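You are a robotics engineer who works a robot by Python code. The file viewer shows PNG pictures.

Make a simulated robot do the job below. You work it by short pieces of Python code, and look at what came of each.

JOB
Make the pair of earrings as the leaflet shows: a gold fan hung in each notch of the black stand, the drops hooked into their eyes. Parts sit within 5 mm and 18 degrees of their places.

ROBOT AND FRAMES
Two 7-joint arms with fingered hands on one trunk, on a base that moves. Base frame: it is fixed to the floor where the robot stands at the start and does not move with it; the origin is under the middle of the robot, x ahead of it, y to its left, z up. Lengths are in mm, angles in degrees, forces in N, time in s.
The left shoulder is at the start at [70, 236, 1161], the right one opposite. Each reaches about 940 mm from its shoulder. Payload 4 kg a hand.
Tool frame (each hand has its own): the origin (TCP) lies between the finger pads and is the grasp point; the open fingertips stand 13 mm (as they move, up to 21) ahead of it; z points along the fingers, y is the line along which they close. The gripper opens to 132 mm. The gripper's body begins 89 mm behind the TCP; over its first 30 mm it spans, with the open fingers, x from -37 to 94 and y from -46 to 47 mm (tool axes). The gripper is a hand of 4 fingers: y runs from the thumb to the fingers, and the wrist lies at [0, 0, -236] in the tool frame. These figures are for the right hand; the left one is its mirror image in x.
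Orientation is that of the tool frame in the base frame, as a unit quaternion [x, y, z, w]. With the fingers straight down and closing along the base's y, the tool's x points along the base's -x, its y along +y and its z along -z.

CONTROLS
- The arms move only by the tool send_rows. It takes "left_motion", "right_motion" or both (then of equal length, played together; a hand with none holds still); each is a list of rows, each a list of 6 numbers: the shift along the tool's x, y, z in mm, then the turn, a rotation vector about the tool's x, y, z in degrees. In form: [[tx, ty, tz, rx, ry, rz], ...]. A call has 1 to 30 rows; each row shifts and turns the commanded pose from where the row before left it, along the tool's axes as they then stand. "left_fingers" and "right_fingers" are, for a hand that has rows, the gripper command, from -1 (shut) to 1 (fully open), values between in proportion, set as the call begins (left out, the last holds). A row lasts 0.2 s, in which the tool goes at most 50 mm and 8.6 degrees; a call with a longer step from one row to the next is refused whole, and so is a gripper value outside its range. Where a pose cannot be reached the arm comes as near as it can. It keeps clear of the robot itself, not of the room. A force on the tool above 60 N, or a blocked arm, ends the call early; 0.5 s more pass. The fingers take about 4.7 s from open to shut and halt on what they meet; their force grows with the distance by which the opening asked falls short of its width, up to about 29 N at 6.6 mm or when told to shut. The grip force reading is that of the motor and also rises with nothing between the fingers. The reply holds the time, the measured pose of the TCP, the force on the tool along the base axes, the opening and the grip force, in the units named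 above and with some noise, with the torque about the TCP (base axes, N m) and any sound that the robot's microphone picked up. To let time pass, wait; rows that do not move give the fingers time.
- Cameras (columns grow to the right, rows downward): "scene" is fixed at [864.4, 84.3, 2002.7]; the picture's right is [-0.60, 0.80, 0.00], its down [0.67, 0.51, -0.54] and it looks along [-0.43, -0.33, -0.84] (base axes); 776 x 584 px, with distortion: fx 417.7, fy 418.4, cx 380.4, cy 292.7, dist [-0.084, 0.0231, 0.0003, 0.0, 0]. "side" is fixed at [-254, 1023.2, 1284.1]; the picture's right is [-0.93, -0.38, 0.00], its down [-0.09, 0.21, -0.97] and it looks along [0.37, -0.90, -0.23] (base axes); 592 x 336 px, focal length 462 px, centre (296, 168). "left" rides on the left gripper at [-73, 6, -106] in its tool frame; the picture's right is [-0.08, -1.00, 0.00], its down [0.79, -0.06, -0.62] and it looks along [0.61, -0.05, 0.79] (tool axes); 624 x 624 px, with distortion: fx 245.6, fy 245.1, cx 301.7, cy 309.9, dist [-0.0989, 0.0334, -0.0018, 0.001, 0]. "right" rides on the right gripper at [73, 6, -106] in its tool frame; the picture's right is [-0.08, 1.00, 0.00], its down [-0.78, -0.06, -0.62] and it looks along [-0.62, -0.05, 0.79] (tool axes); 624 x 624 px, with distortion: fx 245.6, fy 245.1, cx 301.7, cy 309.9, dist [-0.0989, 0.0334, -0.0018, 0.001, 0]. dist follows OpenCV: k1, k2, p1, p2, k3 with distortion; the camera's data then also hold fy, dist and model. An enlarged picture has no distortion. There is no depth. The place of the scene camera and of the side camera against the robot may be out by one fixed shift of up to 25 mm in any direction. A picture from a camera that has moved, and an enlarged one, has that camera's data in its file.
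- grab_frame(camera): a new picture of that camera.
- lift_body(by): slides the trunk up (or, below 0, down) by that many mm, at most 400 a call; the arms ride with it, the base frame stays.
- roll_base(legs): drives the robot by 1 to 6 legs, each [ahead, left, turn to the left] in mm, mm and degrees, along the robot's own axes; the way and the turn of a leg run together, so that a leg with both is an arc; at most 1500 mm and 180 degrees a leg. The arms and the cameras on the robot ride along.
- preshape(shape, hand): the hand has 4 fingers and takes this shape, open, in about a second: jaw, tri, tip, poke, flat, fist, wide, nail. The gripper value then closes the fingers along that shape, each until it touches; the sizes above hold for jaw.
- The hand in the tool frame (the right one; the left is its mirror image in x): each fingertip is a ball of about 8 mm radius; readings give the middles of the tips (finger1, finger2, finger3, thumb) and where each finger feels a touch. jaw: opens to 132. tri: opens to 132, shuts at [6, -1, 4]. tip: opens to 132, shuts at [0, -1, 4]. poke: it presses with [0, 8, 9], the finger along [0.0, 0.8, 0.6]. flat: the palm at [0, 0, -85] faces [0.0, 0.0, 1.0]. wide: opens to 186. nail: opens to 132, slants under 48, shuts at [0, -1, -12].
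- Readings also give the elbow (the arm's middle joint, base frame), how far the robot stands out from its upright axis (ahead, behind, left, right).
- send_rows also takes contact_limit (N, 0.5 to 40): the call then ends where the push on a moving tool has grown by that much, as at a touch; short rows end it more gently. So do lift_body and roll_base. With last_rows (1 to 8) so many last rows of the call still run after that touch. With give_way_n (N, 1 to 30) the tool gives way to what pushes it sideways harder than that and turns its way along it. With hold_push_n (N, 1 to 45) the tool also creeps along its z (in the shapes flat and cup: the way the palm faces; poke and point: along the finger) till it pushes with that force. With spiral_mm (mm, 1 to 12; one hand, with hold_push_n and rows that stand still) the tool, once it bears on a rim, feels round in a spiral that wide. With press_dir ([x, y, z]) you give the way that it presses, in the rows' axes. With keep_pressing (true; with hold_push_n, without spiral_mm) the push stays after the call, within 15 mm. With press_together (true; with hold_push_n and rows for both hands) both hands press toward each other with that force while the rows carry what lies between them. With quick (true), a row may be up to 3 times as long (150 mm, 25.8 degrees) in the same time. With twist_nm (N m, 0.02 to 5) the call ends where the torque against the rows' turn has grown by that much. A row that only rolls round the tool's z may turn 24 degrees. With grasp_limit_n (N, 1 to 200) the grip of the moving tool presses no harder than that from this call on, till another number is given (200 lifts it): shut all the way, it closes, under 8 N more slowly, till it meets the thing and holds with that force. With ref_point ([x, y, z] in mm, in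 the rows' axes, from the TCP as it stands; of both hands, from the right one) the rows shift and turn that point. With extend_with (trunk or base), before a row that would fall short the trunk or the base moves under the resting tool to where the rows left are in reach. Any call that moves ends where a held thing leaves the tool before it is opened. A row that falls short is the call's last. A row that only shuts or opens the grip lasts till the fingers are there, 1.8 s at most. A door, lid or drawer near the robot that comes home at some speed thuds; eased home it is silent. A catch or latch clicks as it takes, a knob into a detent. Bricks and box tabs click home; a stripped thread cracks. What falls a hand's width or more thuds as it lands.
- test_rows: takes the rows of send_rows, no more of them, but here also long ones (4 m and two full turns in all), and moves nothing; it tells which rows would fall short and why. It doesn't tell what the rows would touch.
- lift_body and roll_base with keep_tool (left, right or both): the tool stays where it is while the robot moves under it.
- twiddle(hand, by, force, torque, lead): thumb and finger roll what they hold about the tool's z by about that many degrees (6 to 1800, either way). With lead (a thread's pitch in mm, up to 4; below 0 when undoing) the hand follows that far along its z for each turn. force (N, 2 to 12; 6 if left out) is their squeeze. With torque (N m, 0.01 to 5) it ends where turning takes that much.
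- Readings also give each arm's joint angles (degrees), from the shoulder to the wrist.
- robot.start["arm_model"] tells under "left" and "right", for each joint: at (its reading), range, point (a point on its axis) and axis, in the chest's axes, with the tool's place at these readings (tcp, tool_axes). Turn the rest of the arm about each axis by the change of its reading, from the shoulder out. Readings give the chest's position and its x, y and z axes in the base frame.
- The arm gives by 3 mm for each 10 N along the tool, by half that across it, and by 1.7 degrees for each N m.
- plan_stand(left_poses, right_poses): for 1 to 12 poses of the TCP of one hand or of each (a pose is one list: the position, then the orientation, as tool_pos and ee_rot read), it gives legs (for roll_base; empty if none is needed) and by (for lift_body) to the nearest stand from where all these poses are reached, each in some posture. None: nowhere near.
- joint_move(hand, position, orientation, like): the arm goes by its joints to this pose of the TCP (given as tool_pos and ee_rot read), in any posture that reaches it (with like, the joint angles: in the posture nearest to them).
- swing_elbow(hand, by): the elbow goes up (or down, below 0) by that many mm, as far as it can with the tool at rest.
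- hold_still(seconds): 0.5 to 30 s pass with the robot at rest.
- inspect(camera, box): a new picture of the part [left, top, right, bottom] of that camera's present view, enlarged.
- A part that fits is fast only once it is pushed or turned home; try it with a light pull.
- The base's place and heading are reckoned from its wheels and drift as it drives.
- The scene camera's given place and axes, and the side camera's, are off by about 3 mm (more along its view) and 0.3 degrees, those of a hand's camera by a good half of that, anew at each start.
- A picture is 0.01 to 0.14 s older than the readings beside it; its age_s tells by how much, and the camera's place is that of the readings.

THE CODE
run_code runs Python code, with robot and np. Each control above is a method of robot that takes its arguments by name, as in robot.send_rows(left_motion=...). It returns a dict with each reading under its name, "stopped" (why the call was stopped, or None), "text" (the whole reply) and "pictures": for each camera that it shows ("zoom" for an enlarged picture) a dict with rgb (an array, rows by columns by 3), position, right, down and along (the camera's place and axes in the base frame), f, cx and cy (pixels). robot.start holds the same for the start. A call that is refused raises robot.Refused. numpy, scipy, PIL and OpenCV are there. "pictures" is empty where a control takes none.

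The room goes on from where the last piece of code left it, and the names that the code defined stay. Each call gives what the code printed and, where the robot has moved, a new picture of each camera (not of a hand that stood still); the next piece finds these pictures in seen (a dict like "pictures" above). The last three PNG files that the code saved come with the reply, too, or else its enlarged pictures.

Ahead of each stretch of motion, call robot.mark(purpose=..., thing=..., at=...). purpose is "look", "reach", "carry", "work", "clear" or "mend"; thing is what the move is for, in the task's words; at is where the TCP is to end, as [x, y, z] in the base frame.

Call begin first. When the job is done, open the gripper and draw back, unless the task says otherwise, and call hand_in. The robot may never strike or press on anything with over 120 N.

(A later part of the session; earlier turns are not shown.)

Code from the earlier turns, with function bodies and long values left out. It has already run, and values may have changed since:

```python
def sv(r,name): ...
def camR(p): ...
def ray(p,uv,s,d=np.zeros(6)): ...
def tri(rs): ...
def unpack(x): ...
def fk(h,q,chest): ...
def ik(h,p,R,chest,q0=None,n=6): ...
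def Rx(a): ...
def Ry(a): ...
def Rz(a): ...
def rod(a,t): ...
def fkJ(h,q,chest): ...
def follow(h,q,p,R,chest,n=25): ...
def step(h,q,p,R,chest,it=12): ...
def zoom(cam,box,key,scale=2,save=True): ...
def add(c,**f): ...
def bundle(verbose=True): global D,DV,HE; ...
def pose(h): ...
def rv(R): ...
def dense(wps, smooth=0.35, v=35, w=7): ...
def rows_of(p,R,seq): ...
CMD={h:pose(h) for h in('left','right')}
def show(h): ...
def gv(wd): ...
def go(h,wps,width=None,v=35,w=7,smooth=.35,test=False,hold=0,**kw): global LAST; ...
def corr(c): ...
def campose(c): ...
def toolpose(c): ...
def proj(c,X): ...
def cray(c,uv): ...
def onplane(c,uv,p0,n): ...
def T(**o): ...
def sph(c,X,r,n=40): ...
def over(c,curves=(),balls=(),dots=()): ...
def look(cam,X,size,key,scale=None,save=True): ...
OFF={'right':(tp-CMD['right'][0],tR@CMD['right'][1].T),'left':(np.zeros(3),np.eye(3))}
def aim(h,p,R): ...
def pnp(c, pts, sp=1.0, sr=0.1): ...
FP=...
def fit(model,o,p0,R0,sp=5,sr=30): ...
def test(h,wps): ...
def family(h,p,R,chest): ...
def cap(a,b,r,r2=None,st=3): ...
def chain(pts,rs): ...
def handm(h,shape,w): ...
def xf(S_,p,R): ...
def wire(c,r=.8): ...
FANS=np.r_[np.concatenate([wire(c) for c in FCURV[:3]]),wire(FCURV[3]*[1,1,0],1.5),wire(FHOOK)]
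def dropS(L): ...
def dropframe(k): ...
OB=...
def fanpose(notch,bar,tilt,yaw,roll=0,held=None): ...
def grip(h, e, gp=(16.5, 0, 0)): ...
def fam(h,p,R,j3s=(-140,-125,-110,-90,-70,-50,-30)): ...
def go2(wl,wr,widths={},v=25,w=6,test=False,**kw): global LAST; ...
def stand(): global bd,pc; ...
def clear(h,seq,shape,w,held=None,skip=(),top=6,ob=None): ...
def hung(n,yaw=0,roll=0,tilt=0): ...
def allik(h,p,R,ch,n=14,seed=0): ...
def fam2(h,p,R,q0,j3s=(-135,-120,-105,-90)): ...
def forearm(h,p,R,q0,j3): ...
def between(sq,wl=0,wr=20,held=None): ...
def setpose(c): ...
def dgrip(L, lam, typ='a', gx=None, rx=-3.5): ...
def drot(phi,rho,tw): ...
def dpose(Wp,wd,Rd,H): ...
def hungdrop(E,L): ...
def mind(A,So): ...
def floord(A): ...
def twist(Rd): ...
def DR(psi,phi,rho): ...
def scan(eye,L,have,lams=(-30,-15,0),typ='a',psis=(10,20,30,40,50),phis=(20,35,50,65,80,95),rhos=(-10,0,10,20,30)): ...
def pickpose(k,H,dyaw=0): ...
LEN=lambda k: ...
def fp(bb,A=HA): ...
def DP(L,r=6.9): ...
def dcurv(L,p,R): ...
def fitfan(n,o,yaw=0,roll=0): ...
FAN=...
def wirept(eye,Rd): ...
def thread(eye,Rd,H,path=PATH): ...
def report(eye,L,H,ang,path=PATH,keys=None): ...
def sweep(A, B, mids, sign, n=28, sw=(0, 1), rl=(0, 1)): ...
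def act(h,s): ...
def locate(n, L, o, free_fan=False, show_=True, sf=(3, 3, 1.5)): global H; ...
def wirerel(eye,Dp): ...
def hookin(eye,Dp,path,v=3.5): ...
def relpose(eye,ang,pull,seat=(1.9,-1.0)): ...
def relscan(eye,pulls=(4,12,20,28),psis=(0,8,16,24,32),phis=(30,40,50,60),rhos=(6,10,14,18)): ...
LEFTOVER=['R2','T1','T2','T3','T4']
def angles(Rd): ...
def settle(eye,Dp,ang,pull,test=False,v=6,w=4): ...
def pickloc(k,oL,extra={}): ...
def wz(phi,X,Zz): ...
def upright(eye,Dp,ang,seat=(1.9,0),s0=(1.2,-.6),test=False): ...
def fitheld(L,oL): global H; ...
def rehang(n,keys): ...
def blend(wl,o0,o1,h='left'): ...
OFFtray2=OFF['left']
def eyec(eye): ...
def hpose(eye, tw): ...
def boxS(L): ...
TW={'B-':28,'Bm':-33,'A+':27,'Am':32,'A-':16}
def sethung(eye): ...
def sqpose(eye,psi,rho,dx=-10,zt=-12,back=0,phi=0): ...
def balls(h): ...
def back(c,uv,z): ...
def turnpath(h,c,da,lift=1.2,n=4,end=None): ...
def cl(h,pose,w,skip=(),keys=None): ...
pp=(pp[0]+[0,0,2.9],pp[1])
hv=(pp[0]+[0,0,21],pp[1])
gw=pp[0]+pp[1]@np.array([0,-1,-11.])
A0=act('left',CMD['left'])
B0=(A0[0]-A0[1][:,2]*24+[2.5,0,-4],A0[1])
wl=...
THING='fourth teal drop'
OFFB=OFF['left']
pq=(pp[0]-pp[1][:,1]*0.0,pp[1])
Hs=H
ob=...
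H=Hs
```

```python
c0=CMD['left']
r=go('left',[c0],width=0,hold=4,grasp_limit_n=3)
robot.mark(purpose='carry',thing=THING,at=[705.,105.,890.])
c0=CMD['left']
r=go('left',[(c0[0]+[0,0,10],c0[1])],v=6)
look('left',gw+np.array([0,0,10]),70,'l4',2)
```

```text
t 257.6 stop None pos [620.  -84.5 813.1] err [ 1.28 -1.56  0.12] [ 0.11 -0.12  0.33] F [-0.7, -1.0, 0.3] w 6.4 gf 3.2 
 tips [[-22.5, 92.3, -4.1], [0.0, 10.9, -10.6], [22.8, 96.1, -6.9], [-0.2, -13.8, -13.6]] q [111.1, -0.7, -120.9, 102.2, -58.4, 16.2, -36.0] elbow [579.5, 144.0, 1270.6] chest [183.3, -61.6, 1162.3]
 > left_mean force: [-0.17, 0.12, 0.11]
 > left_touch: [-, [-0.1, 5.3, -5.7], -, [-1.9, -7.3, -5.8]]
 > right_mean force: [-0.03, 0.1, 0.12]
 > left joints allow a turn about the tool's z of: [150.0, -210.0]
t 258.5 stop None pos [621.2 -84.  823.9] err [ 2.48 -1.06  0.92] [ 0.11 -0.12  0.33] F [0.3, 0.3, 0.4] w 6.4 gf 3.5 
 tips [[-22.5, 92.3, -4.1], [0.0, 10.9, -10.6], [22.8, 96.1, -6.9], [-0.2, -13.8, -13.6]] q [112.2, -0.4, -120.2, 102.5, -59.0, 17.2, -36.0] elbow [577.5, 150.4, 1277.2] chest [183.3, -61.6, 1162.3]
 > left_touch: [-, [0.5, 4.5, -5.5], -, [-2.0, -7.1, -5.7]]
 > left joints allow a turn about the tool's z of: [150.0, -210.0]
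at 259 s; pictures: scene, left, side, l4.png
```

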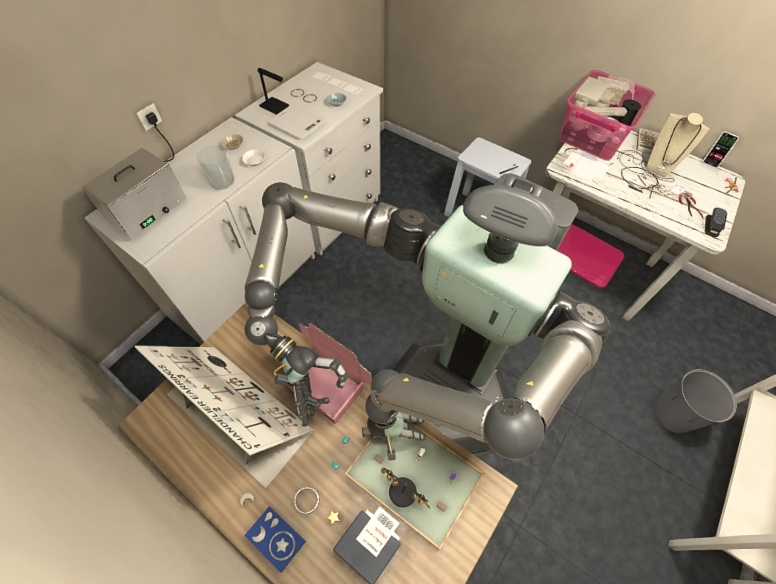

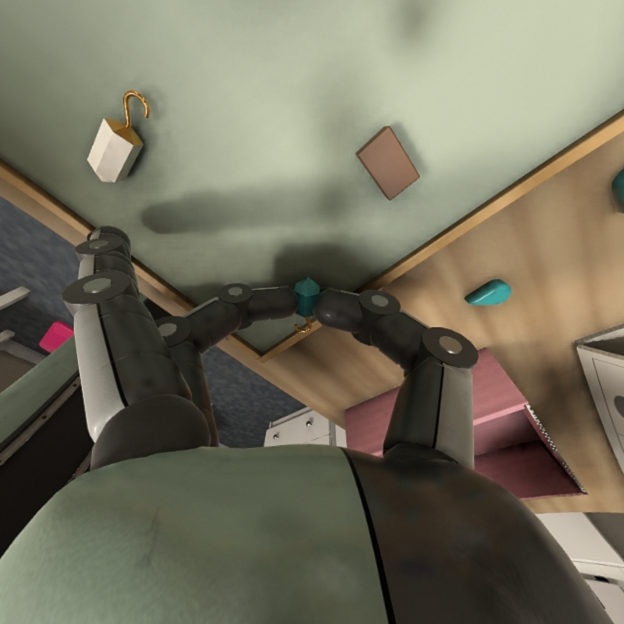

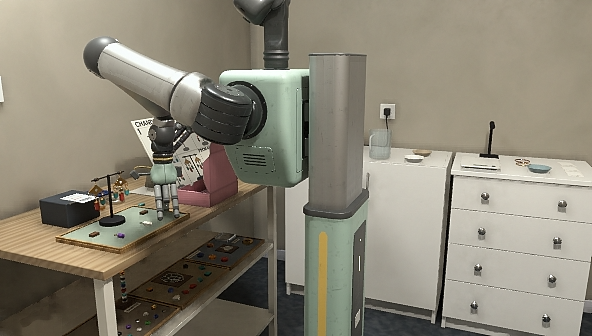

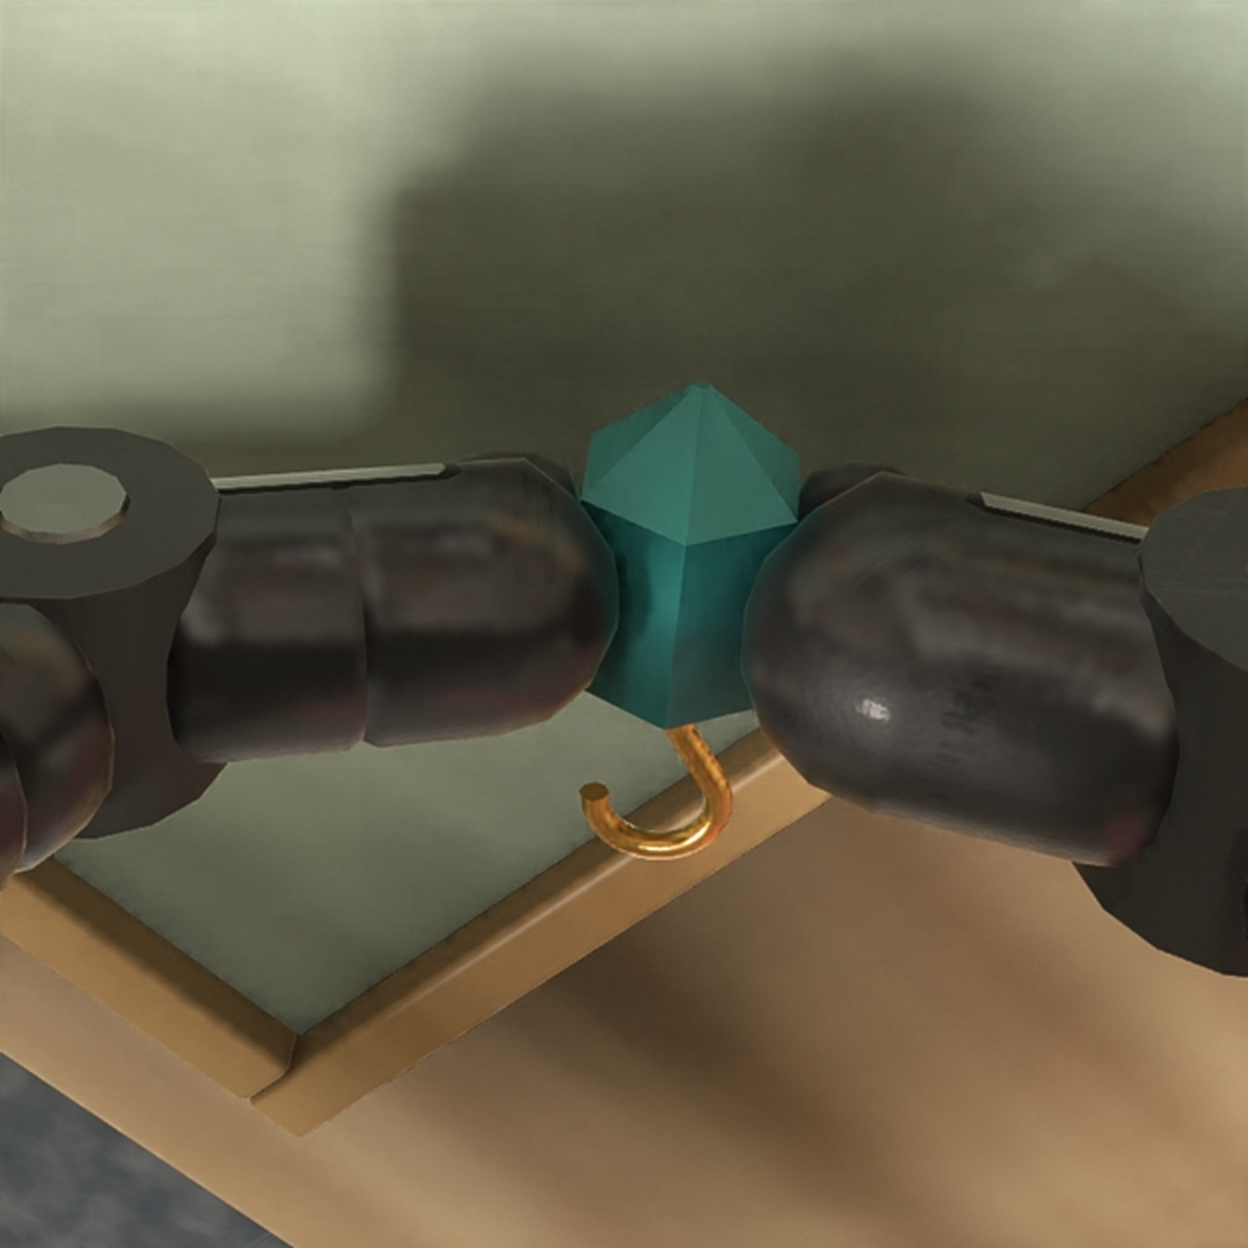

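```python
OB.pop('T1'); LEFTOVER.remove('T1')
fitheld(22,dict(tip=(702,382),end=(593,792),bt=(687,546),brt=(580,500),blt=(797,520),at=(667,729),brb=(591,435),blb=(799,455)))
FAN['B']=hung('nB',-6.4,-7.6,0); OB['hungB']=xf(FANS,*FAN['B'])
for e in TW: sethung(e)
print(proj('s6',[FAN['B'][0]+FAN['B'][1]@np.array(FP[k]) for k in ('e0','e2')]))
eye='B+'
for ang in [(-4,32,18),(0,32,18),(0,36,14),(0,40,14)]: report(eye,22,H,ang,path=[(6,-6),(-.5,-8.2),(-4.3,-4.2),(-1.9,-1),(1.2,-.6)])
ANG=(0,34,16); Rd=DR(*ANG)
pre=dpose(wirept(eye,Rd),wz(34,22,9),Rd,H); ap=dpose(wirept(eye,Rd),wz(34,7,9.5),Rd,H)
A0=act('left',CMD['left']); print(A0[0],pre[0],ap[0],wirept(eye,Rd),wz(34,7,9.5)); OFFtray3=OFF['left']
wl=sweep(A0,pre,[(0.15,A0[0]+[-4,10,42]),(0.45,np.array([612.,15,912.])),(0.8,pre[0]+[-40,0,8])],-1,rl=(0.05,0.9),sw=(0.15,0.92))+[ap]
clear('left',dense([A0]+wl,v=4,w=3),'nail',8)
_=go('left',[aim('left',*w) for w in wl],v=24,w=8.4,test=True)
```

```text
fit res mm [ 0.   0.2  0.   0.1 -0.   0.   0.1 -0.   0.   0.1 -0.1 -0.1  0.  -0.2 -0.1 -0.1]
[10.43 -1.4  -5.49] [ 3.47 -0.65  0.25]
[[ 964.08  690.75]
 [1307.61 1022.13]]
(-4, 32, 18) twist [ 1. 36.] own 1.1 [('fing-hungB', 10.4), ('thumb-hungB', 13.0), ('thumb-hungBm', 17.8), ('fing-hungBm', 19.8)]
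(0, 32, 18) twist [ 5. 36.] own 1.1 [('fing-hungB', 10.5), ('thumb-hungB', 13.0), ('thumb-hungBm', 17.8), ('fing-hungBm', 19.1)]
(0, 36, 14) twist [ 5. 38.] own 1.1 [('fing-hungB', 10.4), ('thumb-hungB', 13.0), ('thumb-hungBm', 15.8), ('fing-hungBm', 18.3)]
(0, 40, 14) twist [ 5. 42.] own 1.1 [('fing-hungB', 10.4), ('thumb-hungB', 13.0), ('thumb-hungBm', 15.7), ('fing-hungBm', 18.9)]
[618.96 -83.72 825.22] [682.81 110.11 887.85] [697.81 110.25 887.37] [717.22 108.73 912.66] (np.float64(11.790207263568124), np.float64(0.49093042491319583))
swing 80 roll -78
79 [('thumb-rim', 13.1, 0), ('splay-floor', 14.7, 0), ('splay-rim', 14.9, 0), ('thumb-floor', 15.3, 0), ('fing-floor', 16.4, 0), ('thumb-hungBm', 18.7, 78)]
17 every row is in reach
left fingertips at the last pose, as now bent (base frame): [[609.0, 110.0, 919.0], [690.0, 120.0, 893.0], [632.0, 102.0, 958.0], [710.0, 124.0, 880.0]]
at 259 s; pictures: scene, side
```

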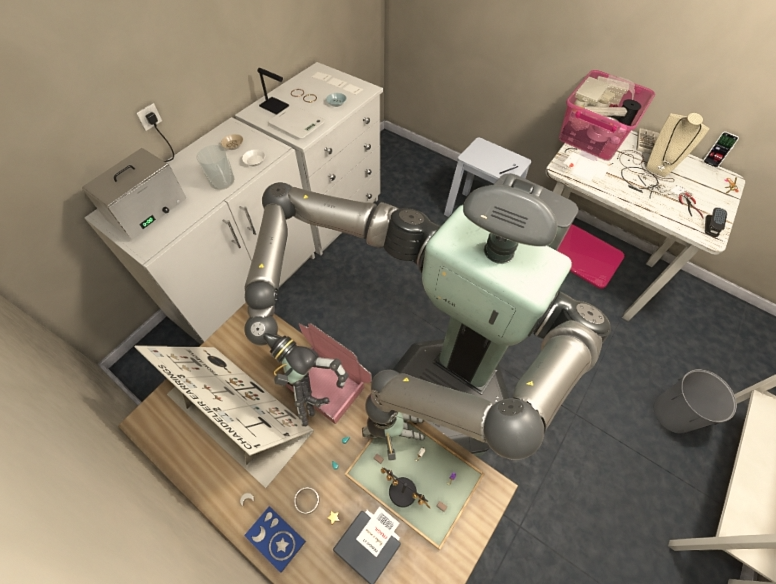

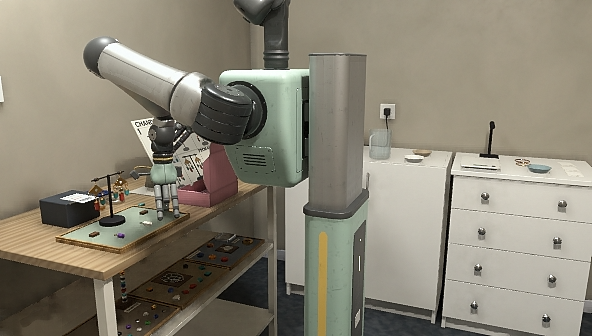

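```python
wlL=wl
def sqR(eye,psi,rho,dx=-10,zt=-12,back=0,phi=0):
    c=hpose(eye,0)[0]+[0,-back,dx]
    R0=np.array([[0,-1,0],[0,0,1],[-1,0,0.]])  # columns: x=-Z, y=-X, z=+Y
    R=Rz(psi)@Rx(-rho)@Ry(phi)@R0
    return (c-R@np.array([0,-1.5,zt]),R)
print(np.linalg.det(sqR('A+',0,0)[1]),sqR('A+',0,20))
L_=OB['leaf']; print(L_[:,:3].min(0),L_[:,:3].max(0),np.unique(L_[:,3])); i=np.argsort(-L_[:,1])[:3]; print(L_[i])
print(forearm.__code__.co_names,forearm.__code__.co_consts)
obs=[k for k in OB if k not in('RH',)]
for rho in (20,28,36):
  for eye_ in ('A+','A-'):
    for psi in (17,0,-22):
      print(rho,eye_,psi,cl('right',sqR(eye_,psi,rho),10,skip=('RH','hung'+eye_))[:4])
try:
    f=forearm('right',*sqR('A-',17,25),[92,55,-124,95,0,50,-25],-124); print(type(f),[getattr(x,'shape',x) for x in f] if isinstance(f,tuple) else f.shape)
except Exception as e: print(repr(e))
```

```text
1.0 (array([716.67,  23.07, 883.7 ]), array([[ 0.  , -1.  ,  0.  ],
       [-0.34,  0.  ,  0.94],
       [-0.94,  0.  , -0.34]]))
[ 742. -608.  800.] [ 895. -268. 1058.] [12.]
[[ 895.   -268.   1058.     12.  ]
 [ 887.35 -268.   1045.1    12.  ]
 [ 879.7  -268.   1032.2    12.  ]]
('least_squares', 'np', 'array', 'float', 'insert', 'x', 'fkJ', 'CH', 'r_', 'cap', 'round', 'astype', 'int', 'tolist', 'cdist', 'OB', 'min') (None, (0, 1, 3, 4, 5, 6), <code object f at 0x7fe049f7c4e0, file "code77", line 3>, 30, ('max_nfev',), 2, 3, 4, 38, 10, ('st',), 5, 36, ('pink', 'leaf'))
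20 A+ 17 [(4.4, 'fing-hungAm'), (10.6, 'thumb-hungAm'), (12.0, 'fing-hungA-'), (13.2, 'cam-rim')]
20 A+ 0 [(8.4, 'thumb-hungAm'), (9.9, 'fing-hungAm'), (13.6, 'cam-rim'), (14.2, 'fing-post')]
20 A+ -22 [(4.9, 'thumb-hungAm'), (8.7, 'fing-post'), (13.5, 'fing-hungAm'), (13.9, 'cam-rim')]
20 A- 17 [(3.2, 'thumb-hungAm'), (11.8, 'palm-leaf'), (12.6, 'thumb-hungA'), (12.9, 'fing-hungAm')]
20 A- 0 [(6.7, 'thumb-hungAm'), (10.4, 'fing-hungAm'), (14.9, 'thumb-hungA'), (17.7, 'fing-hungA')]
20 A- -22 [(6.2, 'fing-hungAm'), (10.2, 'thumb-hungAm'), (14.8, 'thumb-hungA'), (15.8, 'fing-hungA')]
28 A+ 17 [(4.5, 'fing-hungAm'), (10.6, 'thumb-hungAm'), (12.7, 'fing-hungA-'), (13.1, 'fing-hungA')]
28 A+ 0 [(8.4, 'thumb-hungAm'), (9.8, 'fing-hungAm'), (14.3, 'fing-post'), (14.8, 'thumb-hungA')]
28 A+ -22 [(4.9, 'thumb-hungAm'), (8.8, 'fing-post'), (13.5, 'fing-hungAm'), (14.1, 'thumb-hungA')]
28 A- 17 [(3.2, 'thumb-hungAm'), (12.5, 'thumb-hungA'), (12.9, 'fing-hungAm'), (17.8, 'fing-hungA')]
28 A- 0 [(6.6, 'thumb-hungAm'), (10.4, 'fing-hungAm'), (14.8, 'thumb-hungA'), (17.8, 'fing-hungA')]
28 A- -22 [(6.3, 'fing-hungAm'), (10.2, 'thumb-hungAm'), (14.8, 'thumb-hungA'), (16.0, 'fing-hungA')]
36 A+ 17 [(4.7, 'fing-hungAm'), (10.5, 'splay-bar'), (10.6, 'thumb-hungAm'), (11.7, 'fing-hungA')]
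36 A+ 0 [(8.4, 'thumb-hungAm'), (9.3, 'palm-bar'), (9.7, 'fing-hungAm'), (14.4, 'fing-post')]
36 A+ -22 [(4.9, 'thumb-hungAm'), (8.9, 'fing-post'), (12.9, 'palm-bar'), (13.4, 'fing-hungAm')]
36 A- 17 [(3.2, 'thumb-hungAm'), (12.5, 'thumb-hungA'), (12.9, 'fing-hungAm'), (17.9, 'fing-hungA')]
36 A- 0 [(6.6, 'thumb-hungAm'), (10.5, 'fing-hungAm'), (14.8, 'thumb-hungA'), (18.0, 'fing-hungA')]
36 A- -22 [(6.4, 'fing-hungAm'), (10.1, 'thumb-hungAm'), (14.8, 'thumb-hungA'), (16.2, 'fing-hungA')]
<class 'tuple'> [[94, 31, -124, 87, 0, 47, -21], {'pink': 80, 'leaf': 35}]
at 259 s; pictures: none, as the robot has not moved
```

```python
robot.mark(purpose='carry',thing=THING,at=[float(x) for x in ap[0]])
r=go('left',blend(wlL,OFFtray3,(np.array([-0.3,0.8,0.0]),np.eye(3))),v=22,w=7.5)
Wp=wirept(eye,Rd)
look('left',Wp+[-3,-4,0],110,'l4',2); look('right',Wp+[-10,0,-10],70,'r12',2); look('scene',[712,85,905],100,'s6',2)
```

```text
t 263.4 stop None pos [699.6 108.2 887.9] err [ 1.49 -1.25  0.53] [-0.13  0.1   0.48] F [0.0, -0.3, 0.3] w 6.3 gf 3.0 
 tips [[-22.5, 92.3, -4.1], [0.0, 10.9, -10.6], [22.8, 96.1, -6.9], [-0.2, -13.8, -13.6]] q [80.4, 63.8, -109.0, 93.0, -8.8, 57.8, 0.5] elbow [426.4, 476.6, 1120.4] chest [183.5, -59.6, 1162.1]
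 > left_touch: [-, [-0.3, 5.1, -6.1], -, [-1.5, -7.1, -6.3]]
 > left joints allow a turn about the tool's z of: [190.0, -210.0]
at 263 s; pictures: scene, left, side, l4.png, r12.png, s6.png
```

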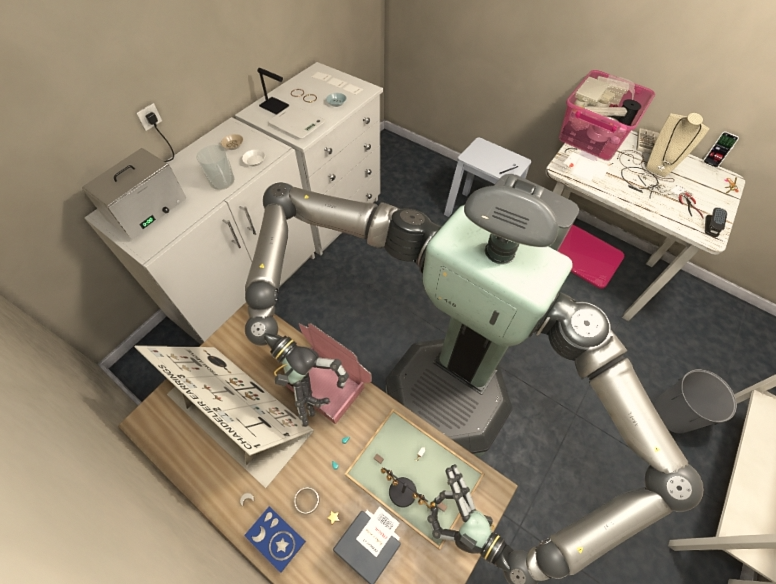

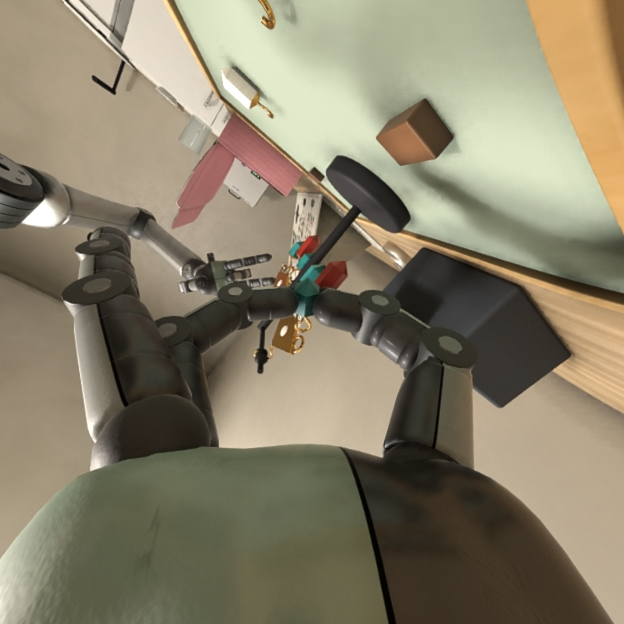

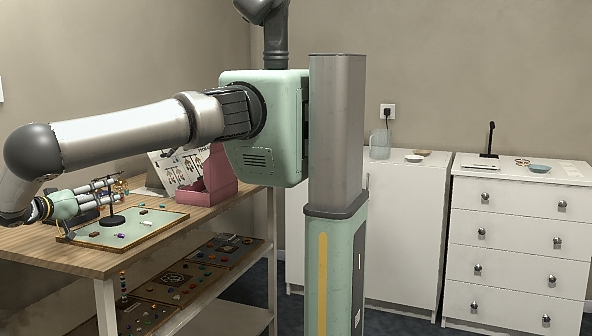

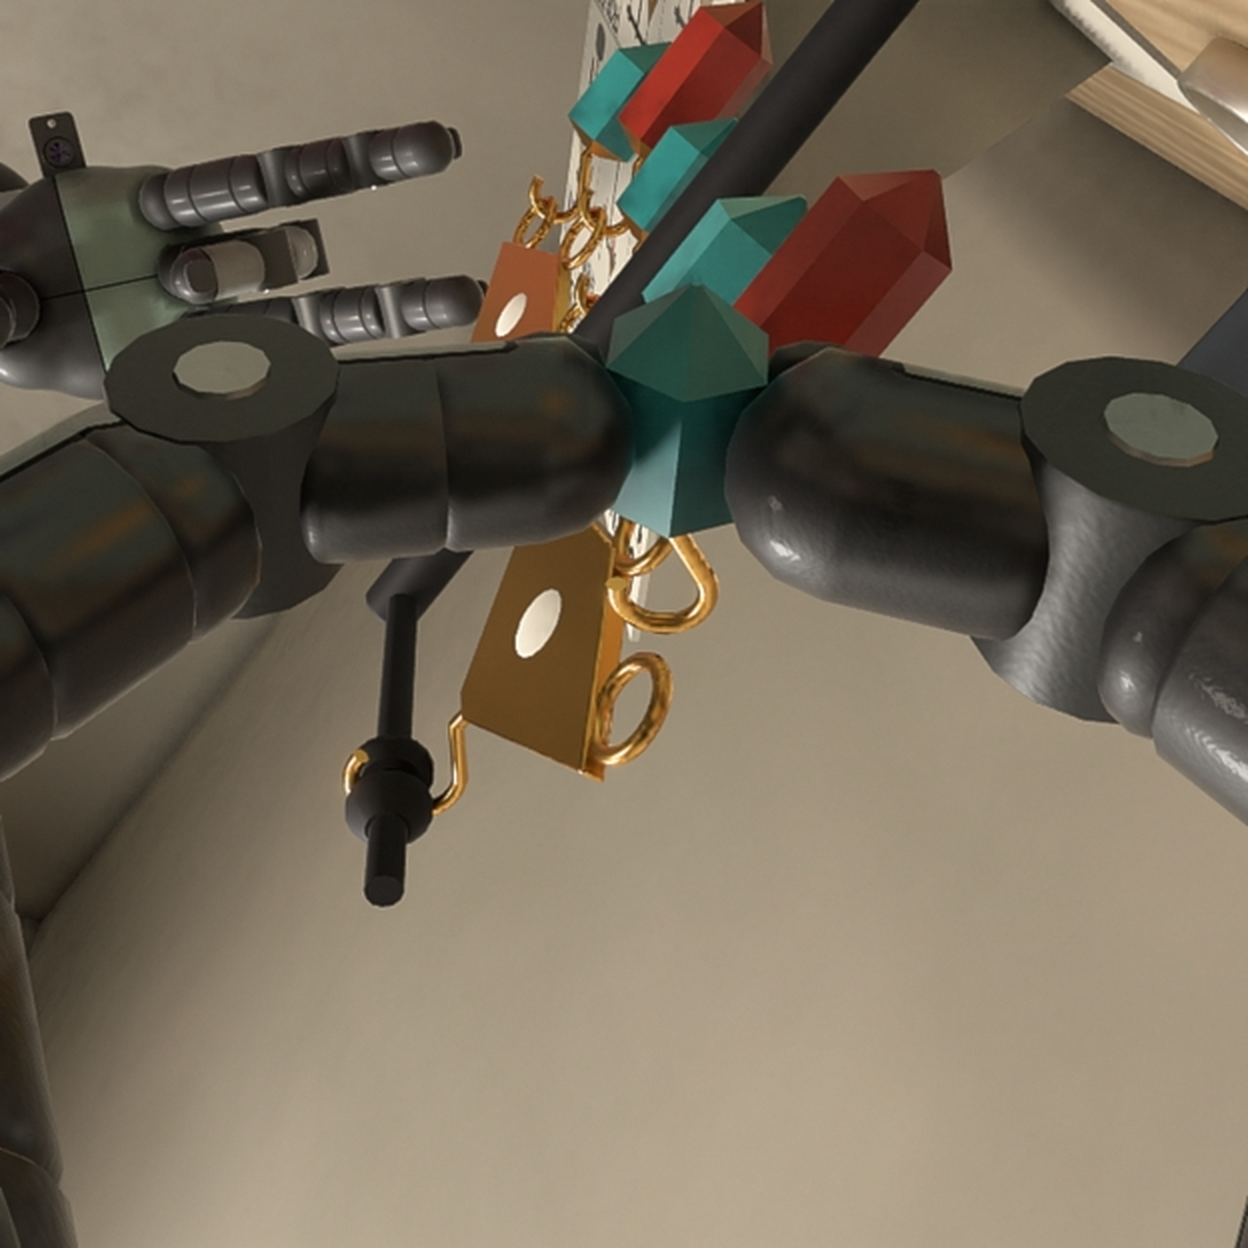

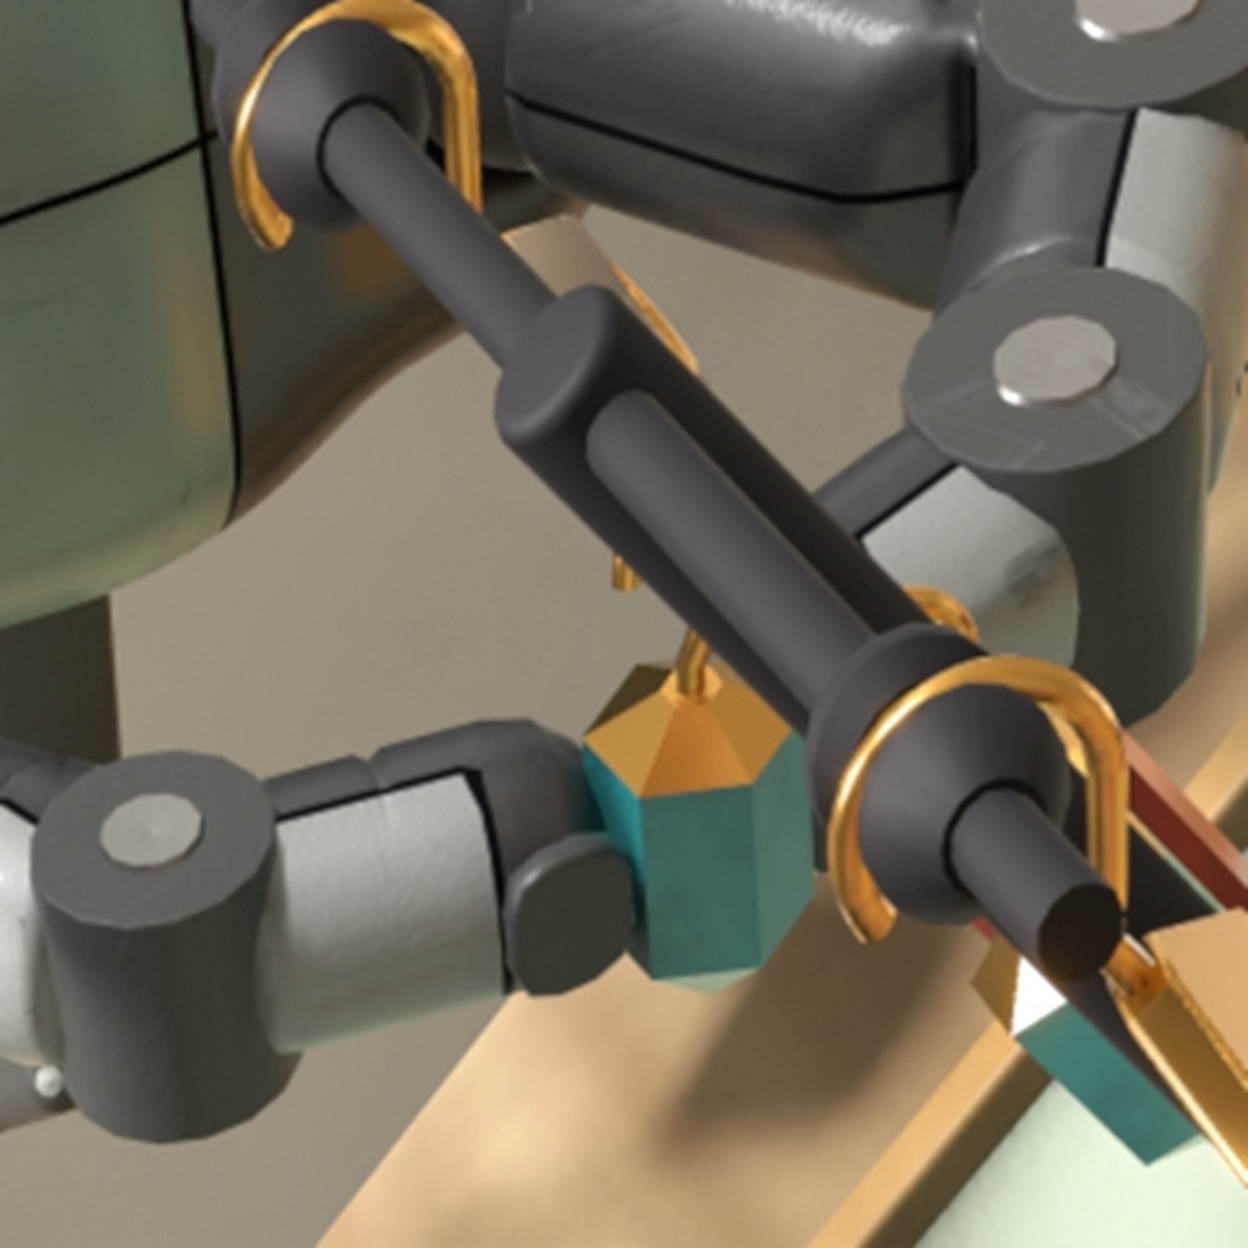

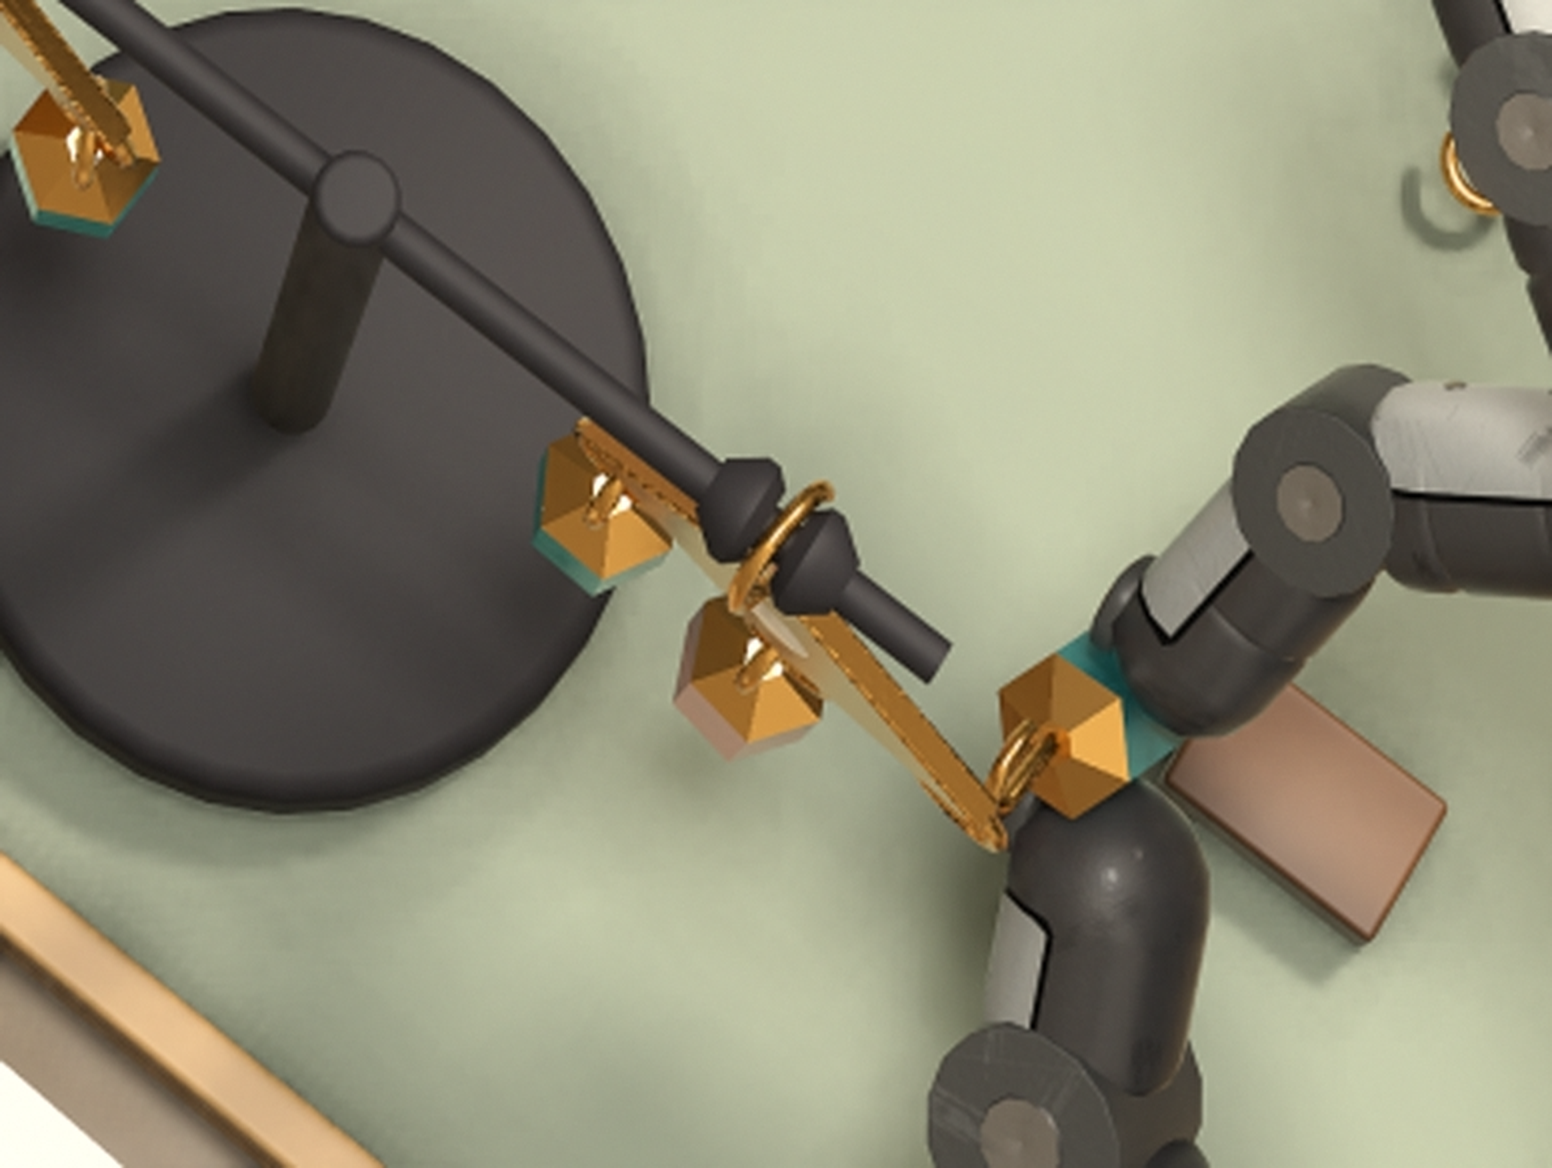

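```python
o={'l4':dict(f_r2=(634,710),f_dot=(537,623),f_c2=(579,770),f_c2b=(603,782),f_end=(359,757),endB=(384,891),
  d_tip=(696,284),d_end=(615,584),d_bt=(684,404),d_brt=(605,370),d_blt=(766,385),d_at=(669,538),d_brb=(614,323),d_blb=(768,337)),
 'r12':dict(d_end=(625,588),d_art=(583,742),d_arb=(639,798),d_ad=(753,785),f_end=(281,237),endA=(1079,931)),
 's6':dict(f_e0=(573,428),f_e2=(1005,849),d_at=(1130,778),d_ad=(998,693),d_art=(1124,700),d_arb=(1056,653),d_alt=(1074,819),post=(357,196),endB=(940,665))}
Dp=locate('B',22,o); print(wirerel(eye,Dp), angles(Dp[1]))
```

```text
res [('r12:d_end', np.float64(0.52)), ('l4:d_brb', np.float64(0.34)), ('s6:d_at', np.float64(0.33)), ('s6:d_art', np.float64(0.31))] 
 x [ 0.2 -0.4 -0.6  0.  -0.1  0.6  1.3  0.1 -0.3  0.3  0.   0.2 -0.4 -1.4  1.4 -0.2 -0.   0.4  0.4 -3.7  2.1  0.1 -0.   0. ]
H [10.72 -1.34 -5.27] [ 4.74 -0.79  0.53] OFF [ 0.23 -0.15  1.78] fan [ 7.82 -0.86 -6.92]
[10.48  1.44  0.71] [ 1.46 33.43 16.63]
at 263 s; pictures: l4.png, r12.png, s6.png
```

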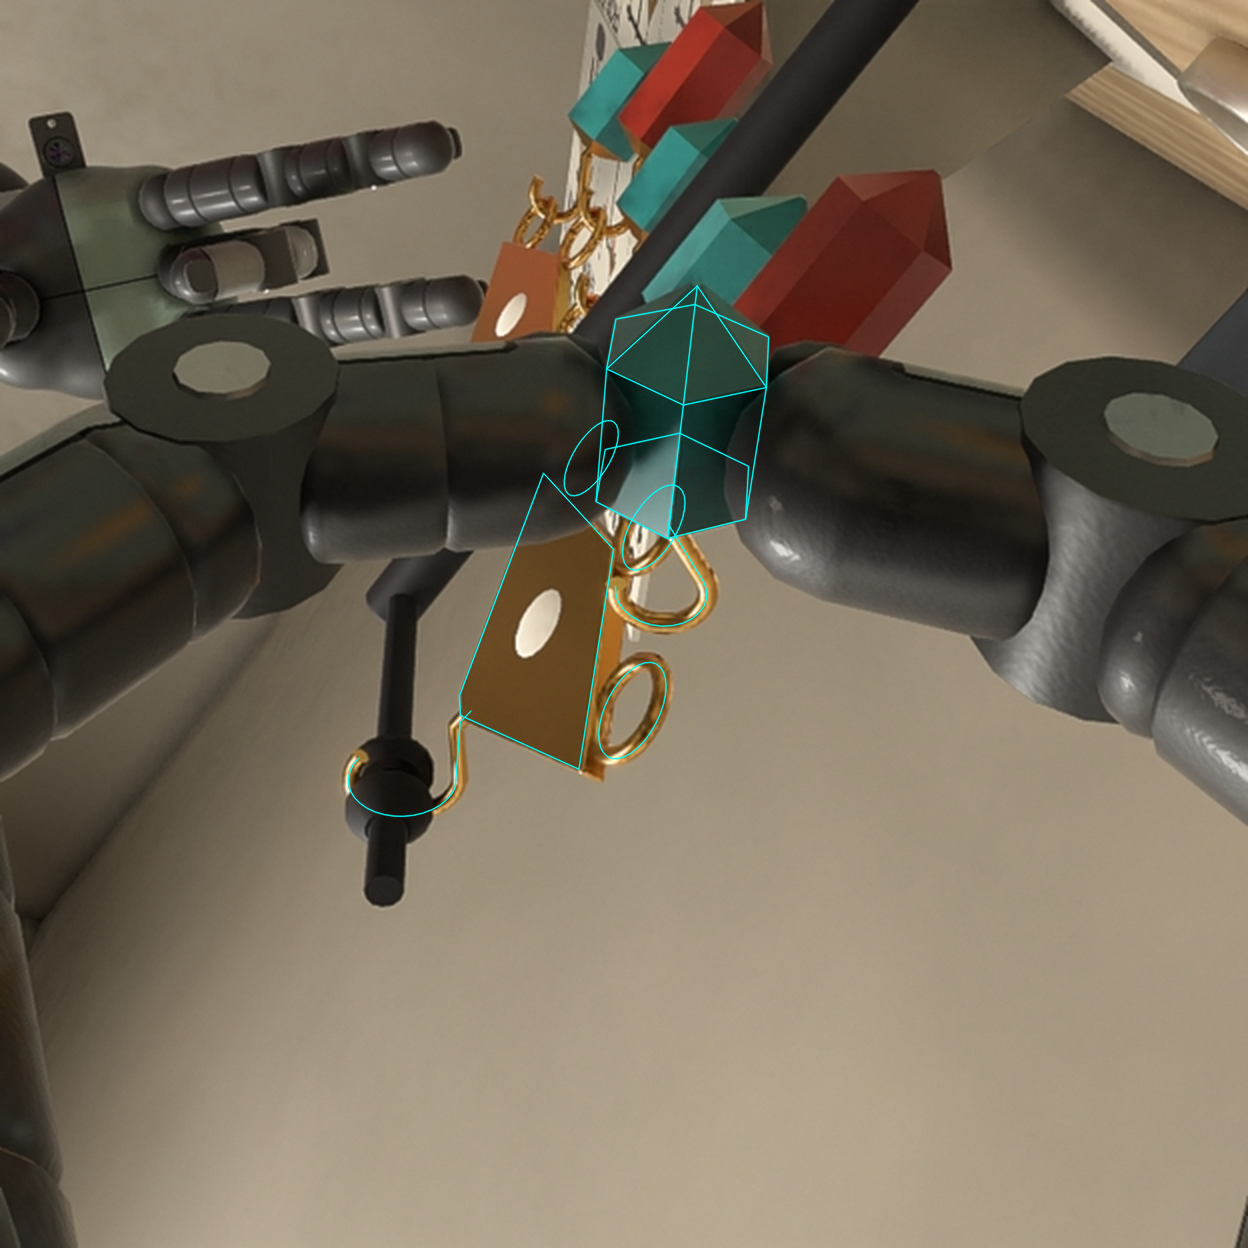

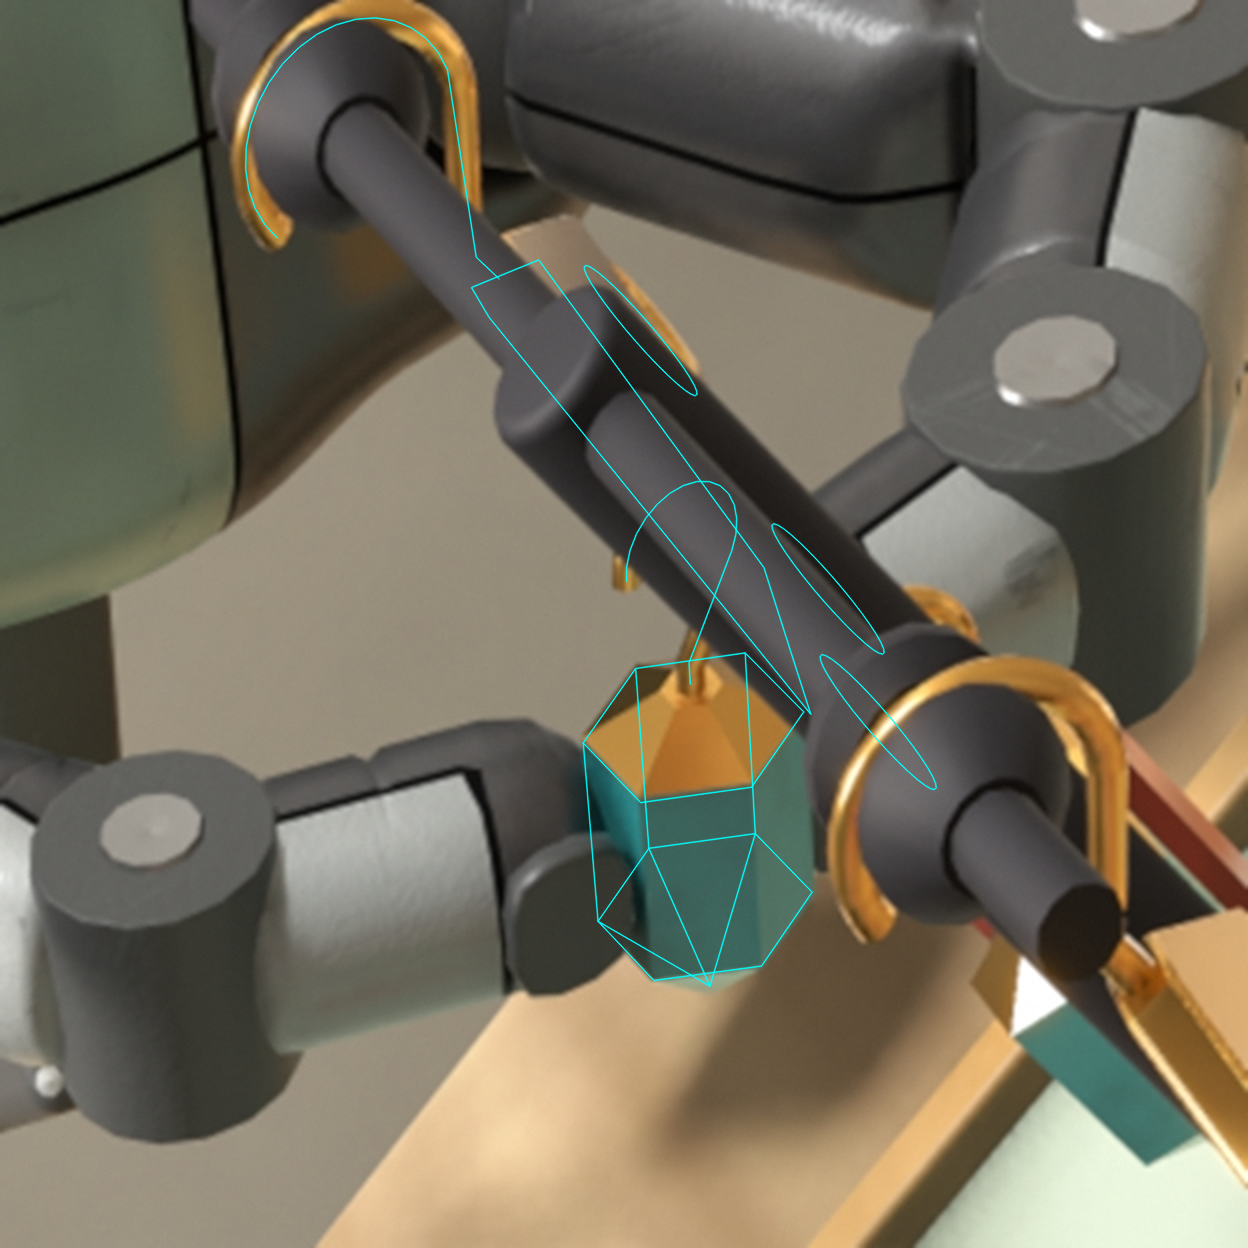

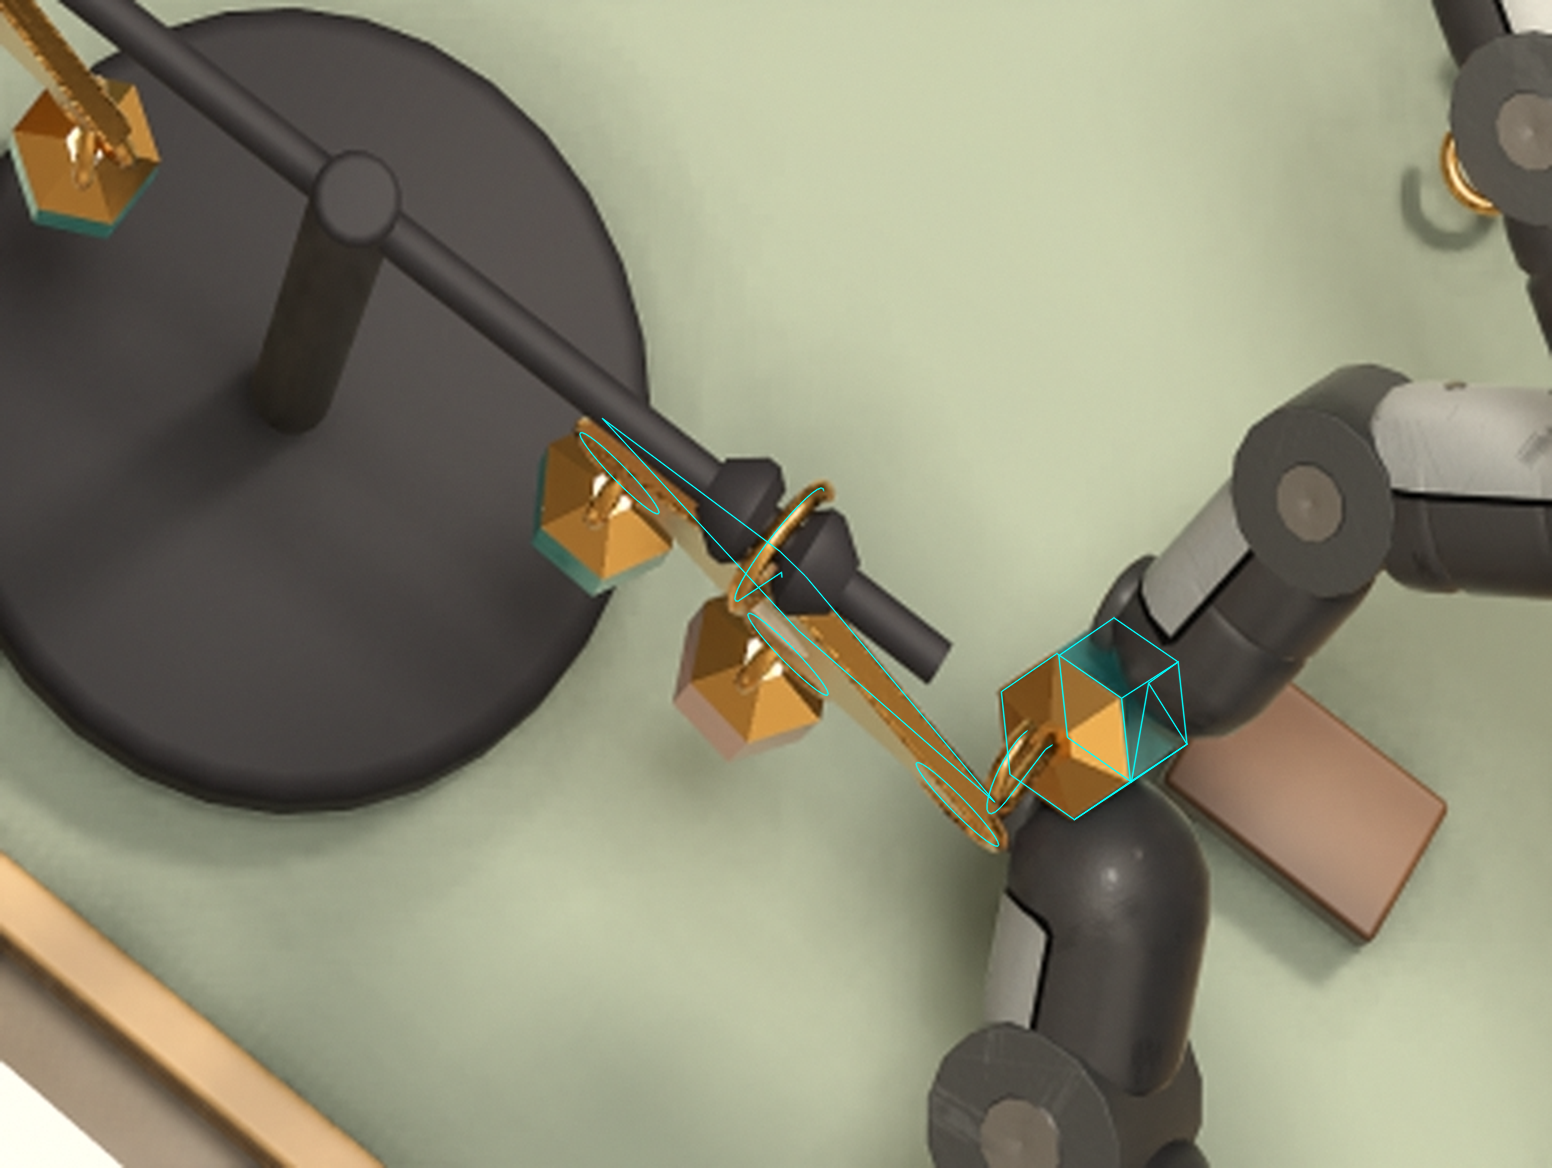

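```python
Dp=hookin(eye,Dp,[(6.3,-6.2),(-.5,-8.2),(-4.3,-4.2),(-1.9,-1),(1.0,-.6)])
look('left',Wp+[-3,-4,0],80,'l4',2); look('scene',[712,85,905],100,'s6',2)
```

```text
own 1.2
t 265.9 stop None pos [705.5 105.1 894.2] err [ 0.44 -3.26  0.12] [-0.17  0.02  0.55] F [0.4, -0.4, 0.7] w 6.3 gf 3.1 
 tips [[-22.5, 92.3, -4.1], [0.0, 10.9, -10.6], [22.8, 96.1, -6.9], [-0.2, -13.8, -13.6]] q [82.2, 63.2, -110.5, 92.7, -7.4, 57.9, 2.2] elbow [430.4, 471.4, 1129.2] chest [183.6, -59.6, 1161.6]
 > left_touch: [-, [0.0, 5.1, -5.9], -, [-1.4, -6.5, -6.3]]
 > left joints allow a turn about the tool's z of: [190.0, -210.0]
at 266 s; pictures: scene, left, side, l4.png, s6.png
```

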